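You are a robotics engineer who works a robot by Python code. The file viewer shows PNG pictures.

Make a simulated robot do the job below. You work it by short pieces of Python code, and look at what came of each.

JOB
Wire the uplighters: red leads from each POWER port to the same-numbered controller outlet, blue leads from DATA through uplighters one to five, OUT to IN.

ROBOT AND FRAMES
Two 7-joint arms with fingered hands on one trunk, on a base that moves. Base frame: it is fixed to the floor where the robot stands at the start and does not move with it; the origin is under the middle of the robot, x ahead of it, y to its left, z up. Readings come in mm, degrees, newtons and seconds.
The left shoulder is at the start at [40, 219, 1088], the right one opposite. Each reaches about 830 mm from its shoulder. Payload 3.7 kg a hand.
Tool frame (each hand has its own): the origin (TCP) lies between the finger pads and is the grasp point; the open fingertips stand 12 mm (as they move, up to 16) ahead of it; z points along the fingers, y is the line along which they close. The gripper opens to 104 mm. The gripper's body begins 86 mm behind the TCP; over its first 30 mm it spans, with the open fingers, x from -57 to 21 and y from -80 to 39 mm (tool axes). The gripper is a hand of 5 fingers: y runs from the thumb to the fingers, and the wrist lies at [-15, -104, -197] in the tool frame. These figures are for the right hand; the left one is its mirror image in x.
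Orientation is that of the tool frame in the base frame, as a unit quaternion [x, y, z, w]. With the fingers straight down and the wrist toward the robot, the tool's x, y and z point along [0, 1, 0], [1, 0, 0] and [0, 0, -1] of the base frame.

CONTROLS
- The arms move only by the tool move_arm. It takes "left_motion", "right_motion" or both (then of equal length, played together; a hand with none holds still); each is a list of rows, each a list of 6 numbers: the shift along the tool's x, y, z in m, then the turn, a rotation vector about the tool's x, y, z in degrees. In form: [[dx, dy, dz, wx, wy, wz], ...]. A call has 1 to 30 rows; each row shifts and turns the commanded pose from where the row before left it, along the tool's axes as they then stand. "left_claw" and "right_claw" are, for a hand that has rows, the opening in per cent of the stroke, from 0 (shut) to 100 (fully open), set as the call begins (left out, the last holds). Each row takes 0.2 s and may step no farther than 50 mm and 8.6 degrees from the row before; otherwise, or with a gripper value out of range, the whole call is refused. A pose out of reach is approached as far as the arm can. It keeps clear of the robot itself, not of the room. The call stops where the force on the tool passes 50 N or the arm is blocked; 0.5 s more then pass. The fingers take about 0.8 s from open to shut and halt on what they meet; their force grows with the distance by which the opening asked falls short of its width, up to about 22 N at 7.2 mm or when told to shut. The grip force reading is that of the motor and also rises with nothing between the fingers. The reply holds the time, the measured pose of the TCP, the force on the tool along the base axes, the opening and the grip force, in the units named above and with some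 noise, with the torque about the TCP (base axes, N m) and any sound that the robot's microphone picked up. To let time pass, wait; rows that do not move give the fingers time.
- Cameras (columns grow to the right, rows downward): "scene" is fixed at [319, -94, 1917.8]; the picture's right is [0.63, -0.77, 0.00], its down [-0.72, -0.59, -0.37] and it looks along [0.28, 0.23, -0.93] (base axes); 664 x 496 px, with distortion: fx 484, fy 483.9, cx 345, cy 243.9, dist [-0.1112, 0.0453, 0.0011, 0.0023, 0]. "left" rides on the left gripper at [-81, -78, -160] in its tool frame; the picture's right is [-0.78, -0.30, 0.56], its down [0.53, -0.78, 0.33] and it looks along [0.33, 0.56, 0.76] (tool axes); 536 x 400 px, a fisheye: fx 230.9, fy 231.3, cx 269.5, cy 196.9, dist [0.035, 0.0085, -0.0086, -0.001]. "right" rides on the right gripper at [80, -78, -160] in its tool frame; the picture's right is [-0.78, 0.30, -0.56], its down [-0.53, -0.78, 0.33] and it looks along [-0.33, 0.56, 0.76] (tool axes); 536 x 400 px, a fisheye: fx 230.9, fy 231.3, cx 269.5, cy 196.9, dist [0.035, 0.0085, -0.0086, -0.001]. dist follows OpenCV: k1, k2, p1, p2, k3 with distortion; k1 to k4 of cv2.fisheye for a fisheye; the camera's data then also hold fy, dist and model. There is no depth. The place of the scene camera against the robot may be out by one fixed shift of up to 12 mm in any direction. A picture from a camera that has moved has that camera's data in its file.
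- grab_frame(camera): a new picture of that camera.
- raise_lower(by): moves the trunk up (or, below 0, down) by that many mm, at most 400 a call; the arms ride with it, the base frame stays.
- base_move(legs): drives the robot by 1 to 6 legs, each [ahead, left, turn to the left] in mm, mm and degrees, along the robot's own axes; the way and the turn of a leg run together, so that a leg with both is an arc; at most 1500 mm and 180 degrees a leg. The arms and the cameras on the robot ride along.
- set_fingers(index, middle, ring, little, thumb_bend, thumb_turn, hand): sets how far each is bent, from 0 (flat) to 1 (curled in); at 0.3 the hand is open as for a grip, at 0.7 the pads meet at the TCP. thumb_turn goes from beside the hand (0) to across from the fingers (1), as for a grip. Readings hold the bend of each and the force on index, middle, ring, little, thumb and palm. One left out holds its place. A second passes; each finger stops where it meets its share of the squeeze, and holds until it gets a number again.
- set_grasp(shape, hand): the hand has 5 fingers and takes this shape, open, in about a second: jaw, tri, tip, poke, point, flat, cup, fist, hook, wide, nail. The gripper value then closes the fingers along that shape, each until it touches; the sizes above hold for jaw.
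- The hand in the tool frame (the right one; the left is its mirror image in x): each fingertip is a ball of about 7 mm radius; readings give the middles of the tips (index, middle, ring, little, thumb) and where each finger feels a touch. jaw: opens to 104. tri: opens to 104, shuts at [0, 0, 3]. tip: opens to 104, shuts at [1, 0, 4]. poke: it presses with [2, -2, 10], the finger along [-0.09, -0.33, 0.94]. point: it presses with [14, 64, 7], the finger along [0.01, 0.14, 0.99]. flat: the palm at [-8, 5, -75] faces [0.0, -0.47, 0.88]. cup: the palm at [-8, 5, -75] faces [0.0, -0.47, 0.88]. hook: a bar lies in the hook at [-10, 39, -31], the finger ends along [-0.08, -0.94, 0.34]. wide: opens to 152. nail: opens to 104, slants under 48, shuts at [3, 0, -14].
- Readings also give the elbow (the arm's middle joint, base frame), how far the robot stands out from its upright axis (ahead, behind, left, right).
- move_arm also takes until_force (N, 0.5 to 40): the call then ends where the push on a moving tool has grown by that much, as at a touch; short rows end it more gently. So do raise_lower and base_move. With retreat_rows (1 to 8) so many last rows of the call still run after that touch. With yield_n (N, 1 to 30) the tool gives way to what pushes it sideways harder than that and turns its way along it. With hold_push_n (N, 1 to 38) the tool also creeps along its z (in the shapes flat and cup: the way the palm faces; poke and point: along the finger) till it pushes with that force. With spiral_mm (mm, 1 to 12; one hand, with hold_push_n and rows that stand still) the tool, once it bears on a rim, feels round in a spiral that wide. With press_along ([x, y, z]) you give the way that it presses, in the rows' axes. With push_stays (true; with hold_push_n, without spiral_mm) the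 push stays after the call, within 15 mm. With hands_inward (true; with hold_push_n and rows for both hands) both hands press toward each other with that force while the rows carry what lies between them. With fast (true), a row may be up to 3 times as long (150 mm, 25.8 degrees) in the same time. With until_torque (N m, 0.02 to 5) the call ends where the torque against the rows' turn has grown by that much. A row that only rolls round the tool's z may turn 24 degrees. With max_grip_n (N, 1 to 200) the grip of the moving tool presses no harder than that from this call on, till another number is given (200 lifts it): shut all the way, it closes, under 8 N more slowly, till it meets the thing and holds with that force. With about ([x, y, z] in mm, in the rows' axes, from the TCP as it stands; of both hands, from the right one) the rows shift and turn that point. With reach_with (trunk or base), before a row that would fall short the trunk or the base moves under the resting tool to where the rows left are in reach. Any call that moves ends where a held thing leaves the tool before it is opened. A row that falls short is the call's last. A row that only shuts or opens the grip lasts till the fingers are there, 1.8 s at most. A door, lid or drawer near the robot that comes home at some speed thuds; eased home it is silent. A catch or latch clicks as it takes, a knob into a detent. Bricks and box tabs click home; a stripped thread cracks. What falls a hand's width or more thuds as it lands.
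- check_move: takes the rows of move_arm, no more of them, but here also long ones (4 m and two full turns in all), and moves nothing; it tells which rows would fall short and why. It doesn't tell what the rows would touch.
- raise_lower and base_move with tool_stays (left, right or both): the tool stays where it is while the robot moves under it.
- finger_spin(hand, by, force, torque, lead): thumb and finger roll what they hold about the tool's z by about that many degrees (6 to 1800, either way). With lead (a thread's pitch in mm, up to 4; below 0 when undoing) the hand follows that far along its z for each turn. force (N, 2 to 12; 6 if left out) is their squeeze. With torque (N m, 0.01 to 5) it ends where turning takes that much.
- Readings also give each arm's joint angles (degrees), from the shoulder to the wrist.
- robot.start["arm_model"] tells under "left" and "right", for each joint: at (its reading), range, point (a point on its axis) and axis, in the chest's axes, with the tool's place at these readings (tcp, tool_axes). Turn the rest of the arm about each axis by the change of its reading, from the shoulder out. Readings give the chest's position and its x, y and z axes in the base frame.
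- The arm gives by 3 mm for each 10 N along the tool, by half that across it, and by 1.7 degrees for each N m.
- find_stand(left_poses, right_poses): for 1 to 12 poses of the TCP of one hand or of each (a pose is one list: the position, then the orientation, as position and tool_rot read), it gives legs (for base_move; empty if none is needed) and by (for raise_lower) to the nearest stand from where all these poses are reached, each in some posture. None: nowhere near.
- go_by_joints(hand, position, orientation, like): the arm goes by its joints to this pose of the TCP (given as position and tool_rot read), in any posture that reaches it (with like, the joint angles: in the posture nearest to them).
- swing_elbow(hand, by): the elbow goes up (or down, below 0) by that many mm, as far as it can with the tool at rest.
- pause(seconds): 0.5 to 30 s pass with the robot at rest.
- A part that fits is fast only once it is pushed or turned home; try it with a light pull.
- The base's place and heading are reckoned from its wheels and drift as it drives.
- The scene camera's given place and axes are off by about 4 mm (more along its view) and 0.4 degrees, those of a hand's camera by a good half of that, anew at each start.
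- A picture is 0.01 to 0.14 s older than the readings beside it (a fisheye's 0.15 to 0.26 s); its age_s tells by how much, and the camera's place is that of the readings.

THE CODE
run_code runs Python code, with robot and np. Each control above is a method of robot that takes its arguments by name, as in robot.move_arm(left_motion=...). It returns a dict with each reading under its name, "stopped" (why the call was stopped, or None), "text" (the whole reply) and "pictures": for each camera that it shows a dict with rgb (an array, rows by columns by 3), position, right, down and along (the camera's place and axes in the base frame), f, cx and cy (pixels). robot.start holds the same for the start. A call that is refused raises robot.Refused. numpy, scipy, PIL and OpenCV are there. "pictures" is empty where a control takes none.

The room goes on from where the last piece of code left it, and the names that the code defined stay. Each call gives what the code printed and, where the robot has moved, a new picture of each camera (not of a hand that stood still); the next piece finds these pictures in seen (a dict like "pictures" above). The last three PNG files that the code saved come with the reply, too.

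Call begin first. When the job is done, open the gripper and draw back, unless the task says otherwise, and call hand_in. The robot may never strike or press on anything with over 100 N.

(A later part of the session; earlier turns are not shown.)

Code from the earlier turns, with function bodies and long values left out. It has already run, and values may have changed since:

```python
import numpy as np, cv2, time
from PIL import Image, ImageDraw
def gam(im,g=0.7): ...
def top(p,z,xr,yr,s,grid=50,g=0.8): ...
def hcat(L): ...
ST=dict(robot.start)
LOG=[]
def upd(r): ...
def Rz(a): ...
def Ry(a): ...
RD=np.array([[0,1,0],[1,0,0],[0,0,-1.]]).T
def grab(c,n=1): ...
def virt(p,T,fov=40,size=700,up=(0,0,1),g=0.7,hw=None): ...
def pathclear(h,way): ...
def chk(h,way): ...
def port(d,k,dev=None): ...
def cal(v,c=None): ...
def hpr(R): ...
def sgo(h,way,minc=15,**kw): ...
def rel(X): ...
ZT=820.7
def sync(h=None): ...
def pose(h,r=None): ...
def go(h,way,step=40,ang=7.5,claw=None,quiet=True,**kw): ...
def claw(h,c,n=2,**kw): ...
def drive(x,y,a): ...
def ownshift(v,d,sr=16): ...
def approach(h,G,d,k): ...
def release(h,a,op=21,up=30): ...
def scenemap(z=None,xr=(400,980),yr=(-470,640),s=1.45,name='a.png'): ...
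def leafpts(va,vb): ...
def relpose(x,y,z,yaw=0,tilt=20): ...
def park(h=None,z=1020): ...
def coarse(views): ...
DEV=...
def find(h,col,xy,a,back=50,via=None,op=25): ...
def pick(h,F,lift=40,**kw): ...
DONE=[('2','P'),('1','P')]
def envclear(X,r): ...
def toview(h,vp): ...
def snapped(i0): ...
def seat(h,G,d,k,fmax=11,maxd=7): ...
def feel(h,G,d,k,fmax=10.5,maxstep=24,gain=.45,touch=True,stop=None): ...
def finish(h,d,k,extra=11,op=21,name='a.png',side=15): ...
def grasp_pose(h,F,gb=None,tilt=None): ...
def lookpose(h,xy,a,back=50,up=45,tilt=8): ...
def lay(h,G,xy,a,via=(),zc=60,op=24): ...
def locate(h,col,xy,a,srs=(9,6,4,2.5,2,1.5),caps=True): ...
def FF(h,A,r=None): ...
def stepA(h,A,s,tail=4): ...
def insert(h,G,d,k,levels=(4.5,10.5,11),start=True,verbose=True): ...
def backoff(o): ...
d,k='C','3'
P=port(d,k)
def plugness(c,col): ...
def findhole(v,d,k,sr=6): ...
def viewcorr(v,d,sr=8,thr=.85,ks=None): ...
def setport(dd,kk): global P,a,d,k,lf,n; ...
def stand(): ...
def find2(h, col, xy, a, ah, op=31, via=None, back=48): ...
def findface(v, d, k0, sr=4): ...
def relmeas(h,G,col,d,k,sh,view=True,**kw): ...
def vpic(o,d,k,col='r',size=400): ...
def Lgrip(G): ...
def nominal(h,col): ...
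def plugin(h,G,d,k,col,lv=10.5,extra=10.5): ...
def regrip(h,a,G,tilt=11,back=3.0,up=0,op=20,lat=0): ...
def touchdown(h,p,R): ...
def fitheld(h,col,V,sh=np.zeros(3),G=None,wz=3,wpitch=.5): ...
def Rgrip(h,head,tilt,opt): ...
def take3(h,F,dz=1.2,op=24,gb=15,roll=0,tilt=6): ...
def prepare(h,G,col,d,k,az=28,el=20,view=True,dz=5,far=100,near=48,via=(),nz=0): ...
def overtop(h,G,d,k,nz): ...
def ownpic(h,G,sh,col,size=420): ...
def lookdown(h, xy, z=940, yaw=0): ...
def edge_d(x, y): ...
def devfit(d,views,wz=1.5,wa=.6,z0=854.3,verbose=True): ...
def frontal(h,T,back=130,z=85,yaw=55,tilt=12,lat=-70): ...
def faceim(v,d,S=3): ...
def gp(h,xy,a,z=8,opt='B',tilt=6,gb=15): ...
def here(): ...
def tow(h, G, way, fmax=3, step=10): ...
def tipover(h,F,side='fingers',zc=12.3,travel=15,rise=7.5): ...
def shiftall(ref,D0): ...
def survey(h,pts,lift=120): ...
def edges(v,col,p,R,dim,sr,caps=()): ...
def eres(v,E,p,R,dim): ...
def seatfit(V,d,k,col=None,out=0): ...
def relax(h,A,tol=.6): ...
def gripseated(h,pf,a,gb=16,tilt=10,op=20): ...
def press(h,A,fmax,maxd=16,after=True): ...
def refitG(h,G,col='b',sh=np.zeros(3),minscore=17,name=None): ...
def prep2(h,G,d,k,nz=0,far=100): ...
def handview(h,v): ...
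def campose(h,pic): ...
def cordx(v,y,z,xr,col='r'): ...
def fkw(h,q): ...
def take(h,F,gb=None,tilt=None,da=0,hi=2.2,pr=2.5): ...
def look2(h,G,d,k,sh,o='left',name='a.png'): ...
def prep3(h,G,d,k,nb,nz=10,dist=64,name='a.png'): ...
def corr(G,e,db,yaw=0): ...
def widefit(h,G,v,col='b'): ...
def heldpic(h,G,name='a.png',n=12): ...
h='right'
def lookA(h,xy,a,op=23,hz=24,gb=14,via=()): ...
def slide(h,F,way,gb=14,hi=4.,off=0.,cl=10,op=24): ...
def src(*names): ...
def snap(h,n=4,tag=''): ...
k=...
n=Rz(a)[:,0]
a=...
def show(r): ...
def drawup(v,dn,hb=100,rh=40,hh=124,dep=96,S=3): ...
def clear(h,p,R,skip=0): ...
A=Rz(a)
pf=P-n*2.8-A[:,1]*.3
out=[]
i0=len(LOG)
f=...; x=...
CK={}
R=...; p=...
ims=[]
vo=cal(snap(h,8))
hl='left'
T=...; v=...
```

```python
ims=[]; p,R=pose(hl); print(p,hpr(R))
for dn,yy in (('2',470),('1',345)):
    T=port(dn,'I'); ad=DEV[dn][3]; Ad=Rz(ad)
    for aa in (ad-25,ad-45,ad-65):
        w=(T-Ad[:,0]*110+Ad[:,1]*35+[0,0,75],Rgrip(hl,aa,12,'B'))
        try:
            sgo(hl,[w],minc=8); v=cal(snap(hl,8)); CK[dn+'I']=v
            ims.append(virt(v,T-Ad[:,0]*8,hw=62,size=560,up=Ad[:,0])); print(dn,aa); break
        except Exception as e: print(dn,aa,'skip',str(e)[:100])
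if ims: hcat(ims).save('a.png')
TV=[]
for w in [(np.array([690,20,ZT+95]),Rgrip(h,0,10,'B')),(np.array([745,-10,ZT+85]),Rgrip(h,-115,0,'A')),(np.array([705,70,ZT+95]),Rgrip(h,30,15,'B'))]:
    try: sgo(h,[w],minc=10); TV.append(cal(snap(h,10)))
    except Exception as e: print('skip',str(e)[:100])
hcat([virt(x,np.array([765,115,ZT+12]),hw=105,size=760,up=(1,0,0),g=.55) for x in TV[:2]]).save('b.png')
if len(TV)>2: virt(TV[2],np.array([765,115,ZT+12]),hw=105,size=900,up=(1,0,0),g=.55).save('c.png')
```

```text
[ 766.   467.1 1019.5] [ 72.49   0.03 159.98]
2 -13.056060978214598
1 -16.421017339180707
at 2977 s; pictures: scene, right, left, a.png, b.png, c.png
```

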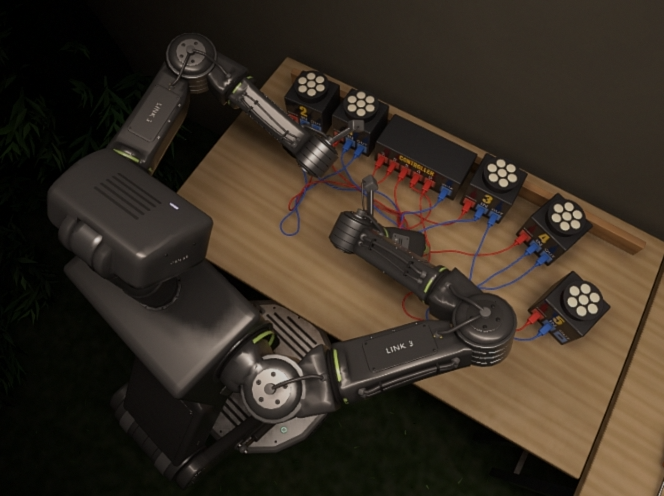

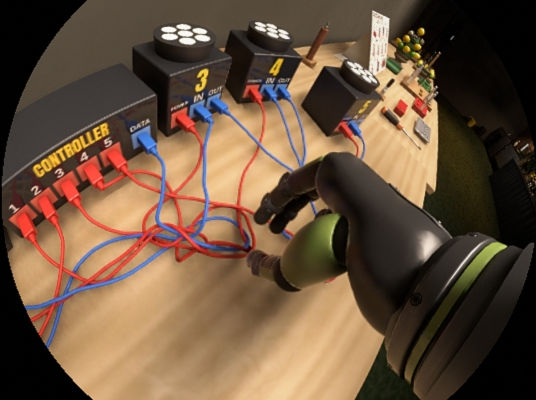

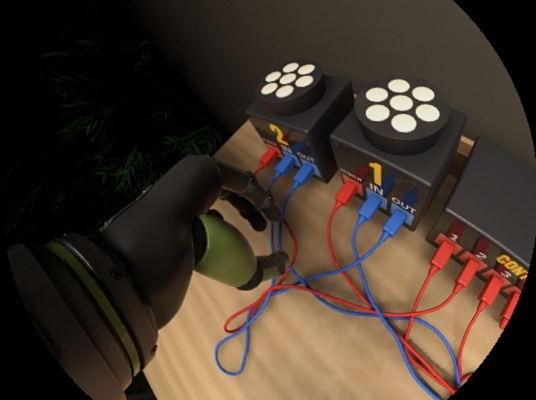

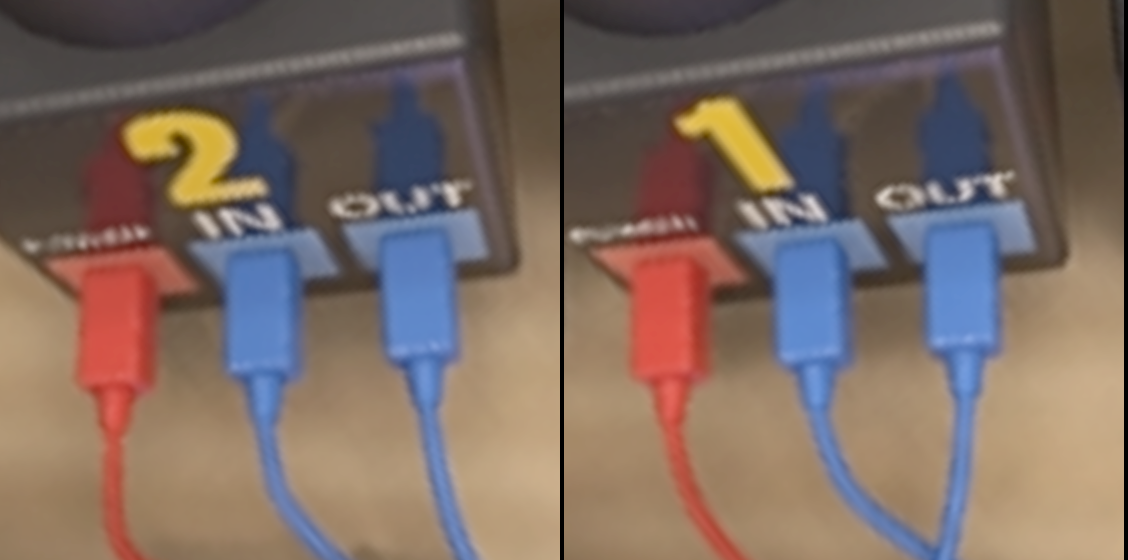

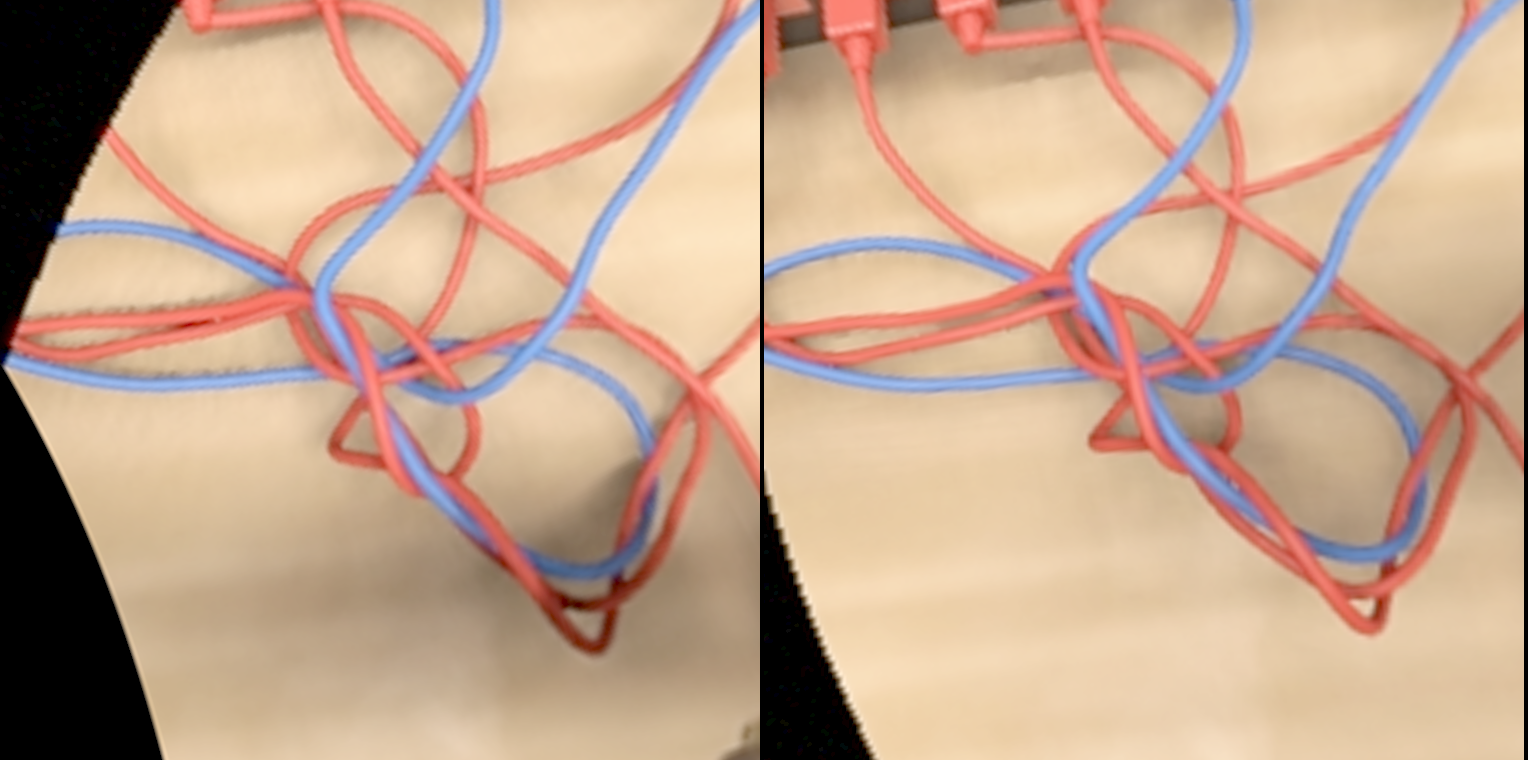

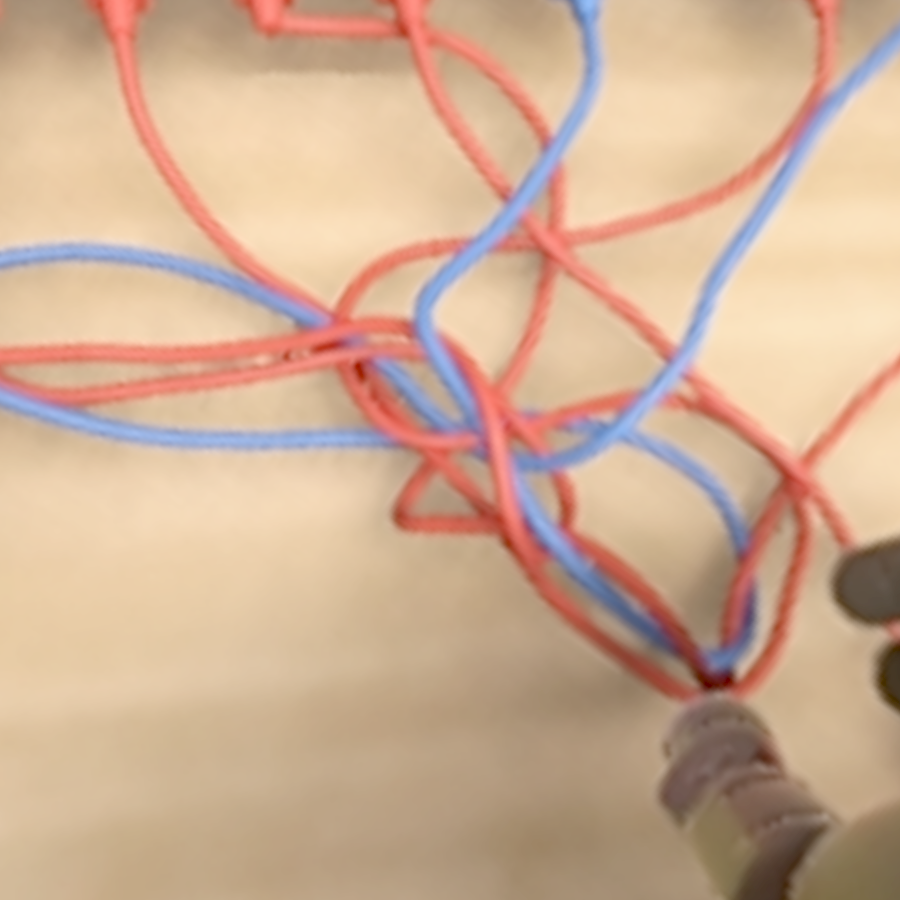

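```python
for hh,tgt in(('left',[640,470,1060]),('right',[600,-60,1060])):
    p,R=pose(hh); sgo(hh,[(p+[0,0,70],R)],minc=8)
p,R=pose('right'); sgo('right',[(np.array([600,-80,1060]),Rz(-20)@Ry(-15)@RD)],minc=20)
p,R=pose('left'); sgo('left',[(np.array([660,560,1060]),Rz(-10)@Ry(-15)@RD)],minc=20)
claw('left',100,5); claw('right',100,5); upd(robot.pause(seconds=2))
s1=grab('scene',6); s0=robot.start['pictures']['scene']
def cr(s): return Image.fromarray(gam(np.asarray(s['rgb']).astype(np.uint8),.6)).crop((250,40,664,380)).resize((828,680),Image.LANCZOS)
hcat([cr(s0),cr(s1)]).save('a.png')
Image.blend(cr(s0),cr(s1),.5).resize((1242,1020),Image.LANCZOS).save('b.png')
print(ST['text'][:900])
```

```text
Traceback (most recent call last):
  File "code289", line 3, in <module>
    p,R=pose('right'); sgo('right',[(np.array([600,-80,1060]),Rz(-20)@Ry(-15)@RD)],minc=20)
                       ~~~^^^^^^^^^^^^^^^^^^^^^^^^^^^^^^^^^^^^^^^^^^^^^^^^^^^^^^^^^^^^^^^^^
  File "code22", line 6, in sgo
    if 'every row' not in t: raise Exception(t)
                             ^^^^^^^^^^^^^^^^^^
Exception: right hand would fall short: row 1, 2 (row 1: joint 4 at its end (1 is at the shoulder); short by 16.0 mm and 3.0 degrees; the last pose is in reach with the trunk moved by -100.0 mm; with reach_with the robot looks for a place from which the rows are in reach)
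at 2979 s; pictures: scene, right, left
```

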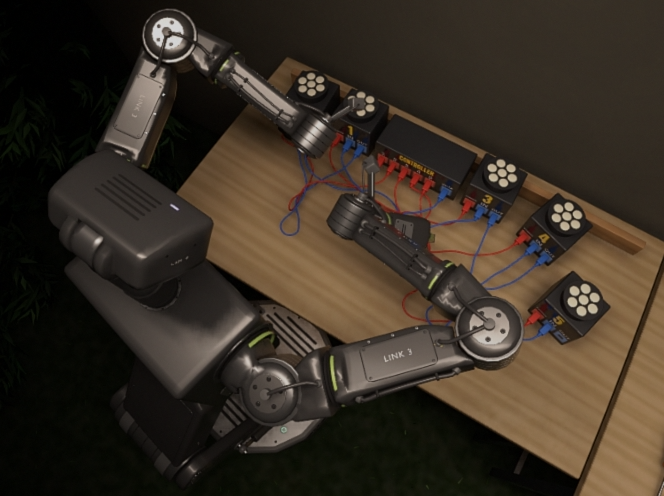

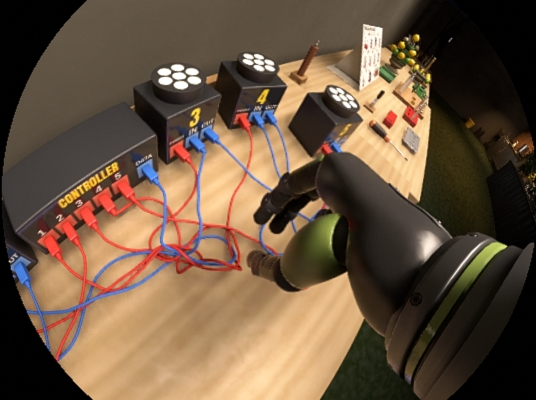

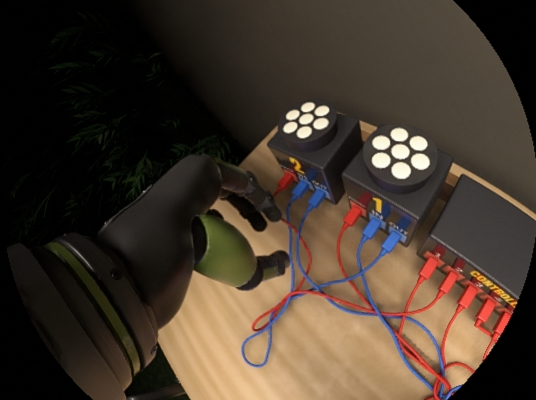

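```python
def trypark(hh,cands):
    for W in cands:
        t=chk(hh,W).split('\n')[0]; c=pathclear(hh,W)
        print(hh,c,t[:110])
        if 'every row' in t and c[0]>20: sgo(hh,W,minc=20); return True
p,R=pose('right'); Rp=Rz(-10)@Ry(-15)@RD
trypark('right',[[(np.array([720,-20,990]),Rz(-30)@R),(np.array([660,-120,1020]),Rz(10)@Ry(-15)@RD),(np.array([590,-170,1030]),Rz(10)@Ry(-15)@RD)],
 [(np.array([730,0,990]),Rz(-40)@Ry(-15)@RD),(np.array([640,-120,1030]),Rp)],[(np.array([730,0,990]),Rz(-40)@Ry(-15)@RD)]])
trypark('left',[[(np.array([740,470,1010]),Rz(30)@Ry(-15)@RD),(np.array([620,640,1030]),Rz(-10)@Ry(-15)@RD)],[(np.array([740,470,1010]),Rz(30)@Ry(-15)@RD),(np.array([680,560,1030]),Rz(0)@Ry(-15)@RD)],[(np.array([740,470,1020]),Rz(20)@Ry(-15)@RD)]])
claw('left',100,5); claw('right',100,5); upd(robot.pause(seconds=2))
s1=grab('scene',6); s0=robot.start['pictures']['scene']
def cr(s): return Image.fromarray(gam(np.asarray(s['rgb']).astype(np.uint8),.6)).crop((250,40,664,380)).resize((828,680),Image.LANCZOS)
hcat([cr(s0),cr(s1)]).save('a.png')
Image.blend(cr(s0),cr(s1),.5).resize((1242,1020),Image.LANCZOS).save('b.png')
print(ST['left_position'],ST['right_position'],ST['left_gripper_width'],ST['right_gripper_width'],ST['left_contact_force'],ST['right_contact_force'])
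```

```text
right (np.float64(151.7), 'table', 1) every row is in reach
left (np.float64(88.8), '2', 0) left hand would fall short: row 3, 4 (row 3: joint 4 at its end (1 is at the shoulder); short by 36.0 mm and 7
left (np.float64(88.8), '2', 0) every row is in reach
[680.2, 560.5, 1030.0] [591.1, -169.2, 1030.7] 98.2 98.2 [-0.4, -0.5, -0.1] [0.4, 0.4, 0.6]
at 3003 s; pictures: scene, right, left, a.png, b.png
```

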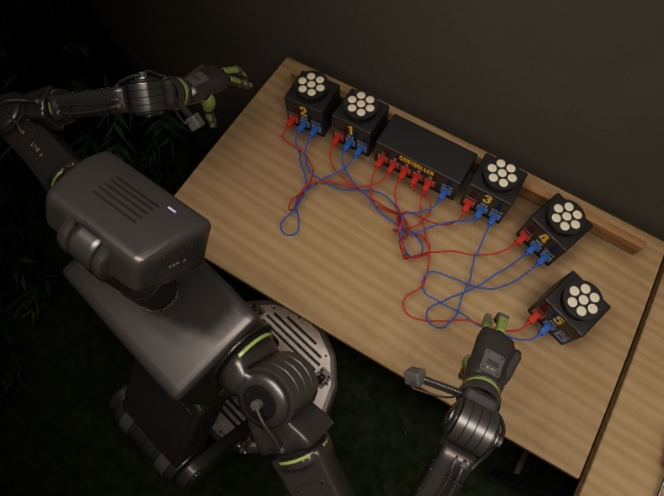

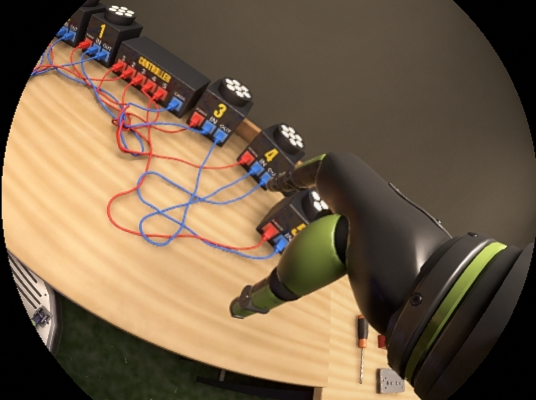

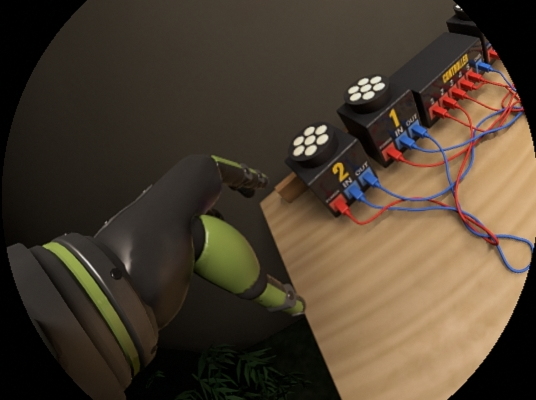

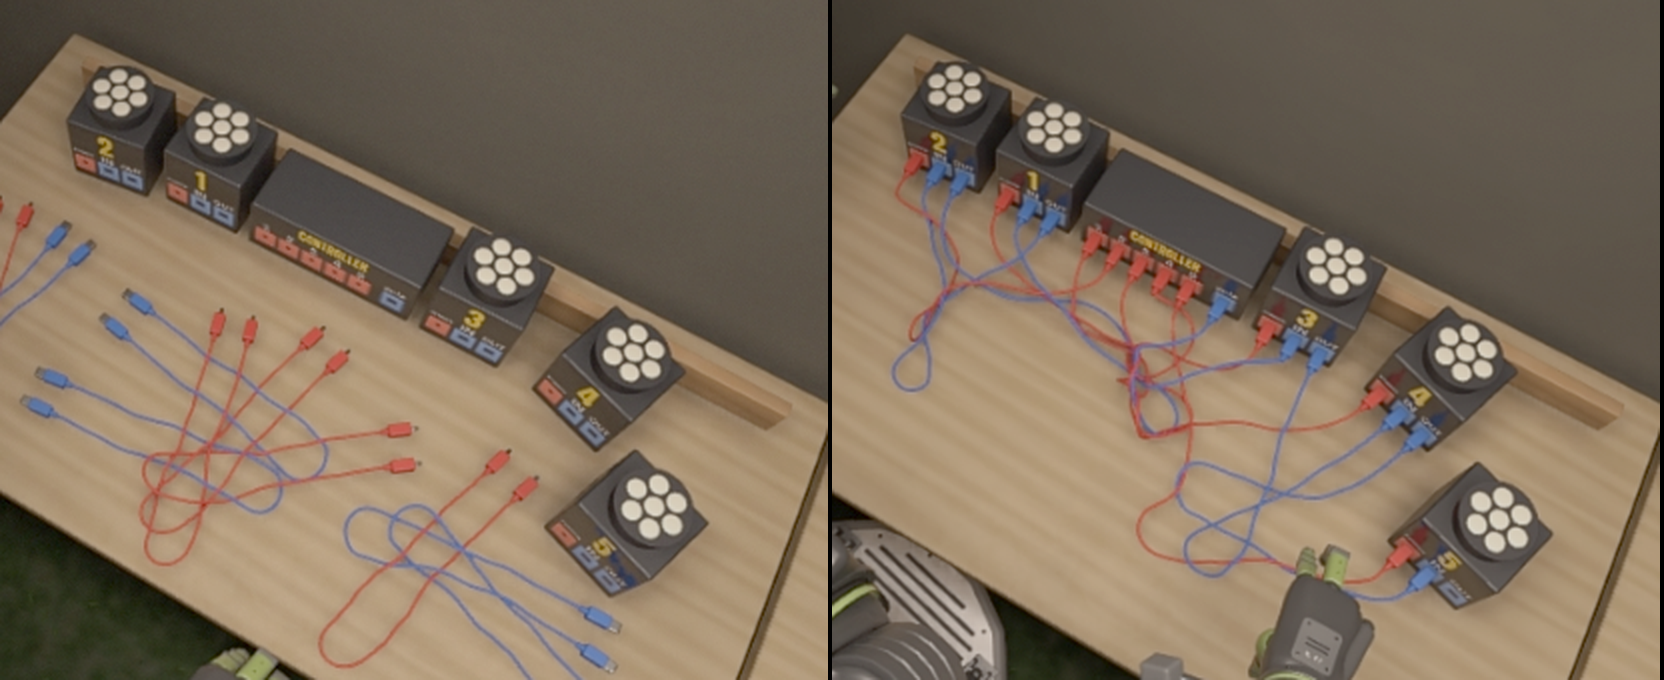

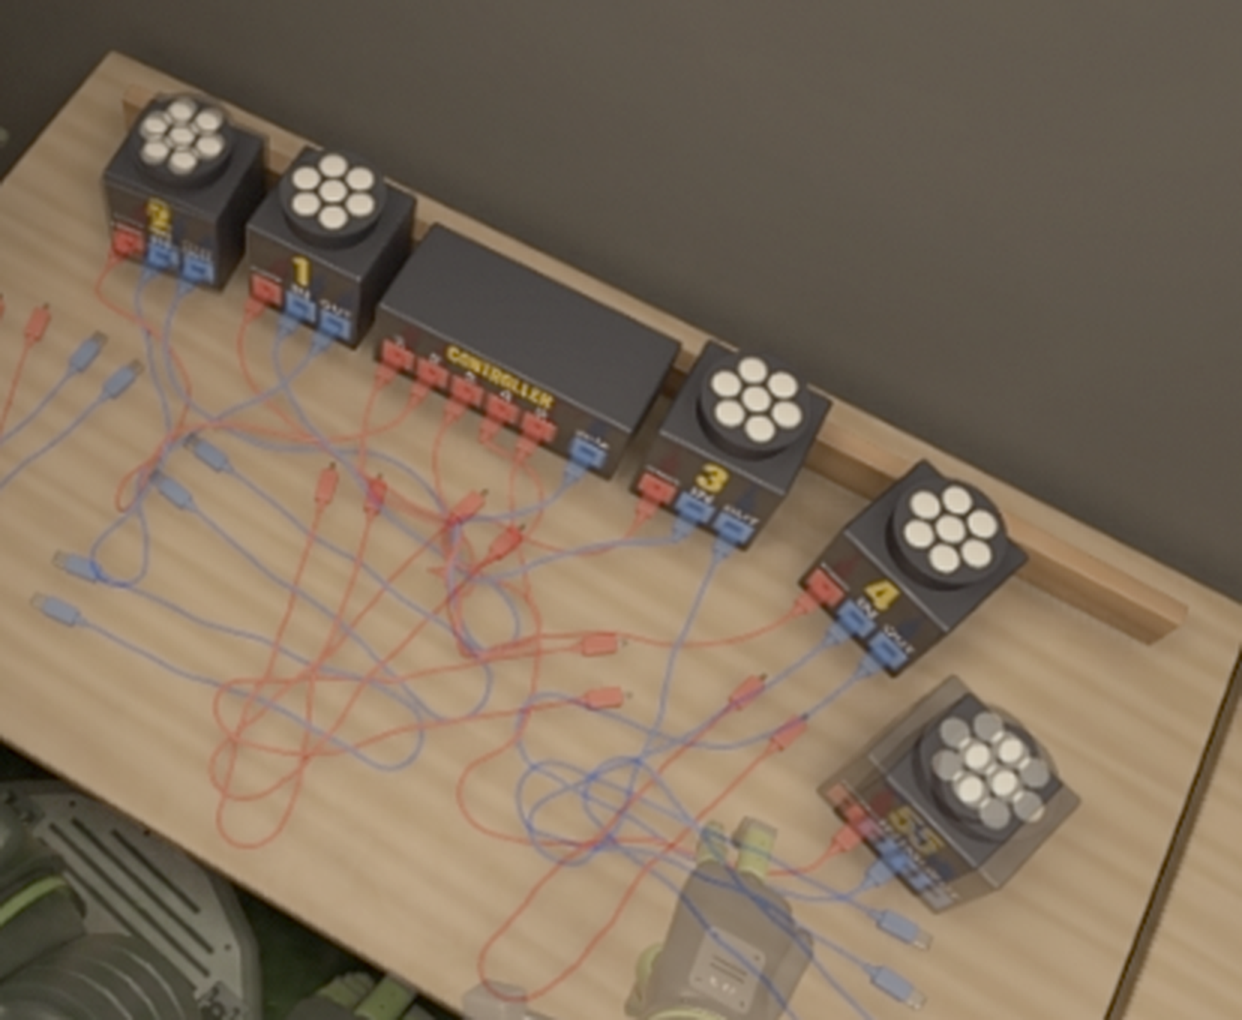

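Request:
hand_in()

```text
Handed in.
```

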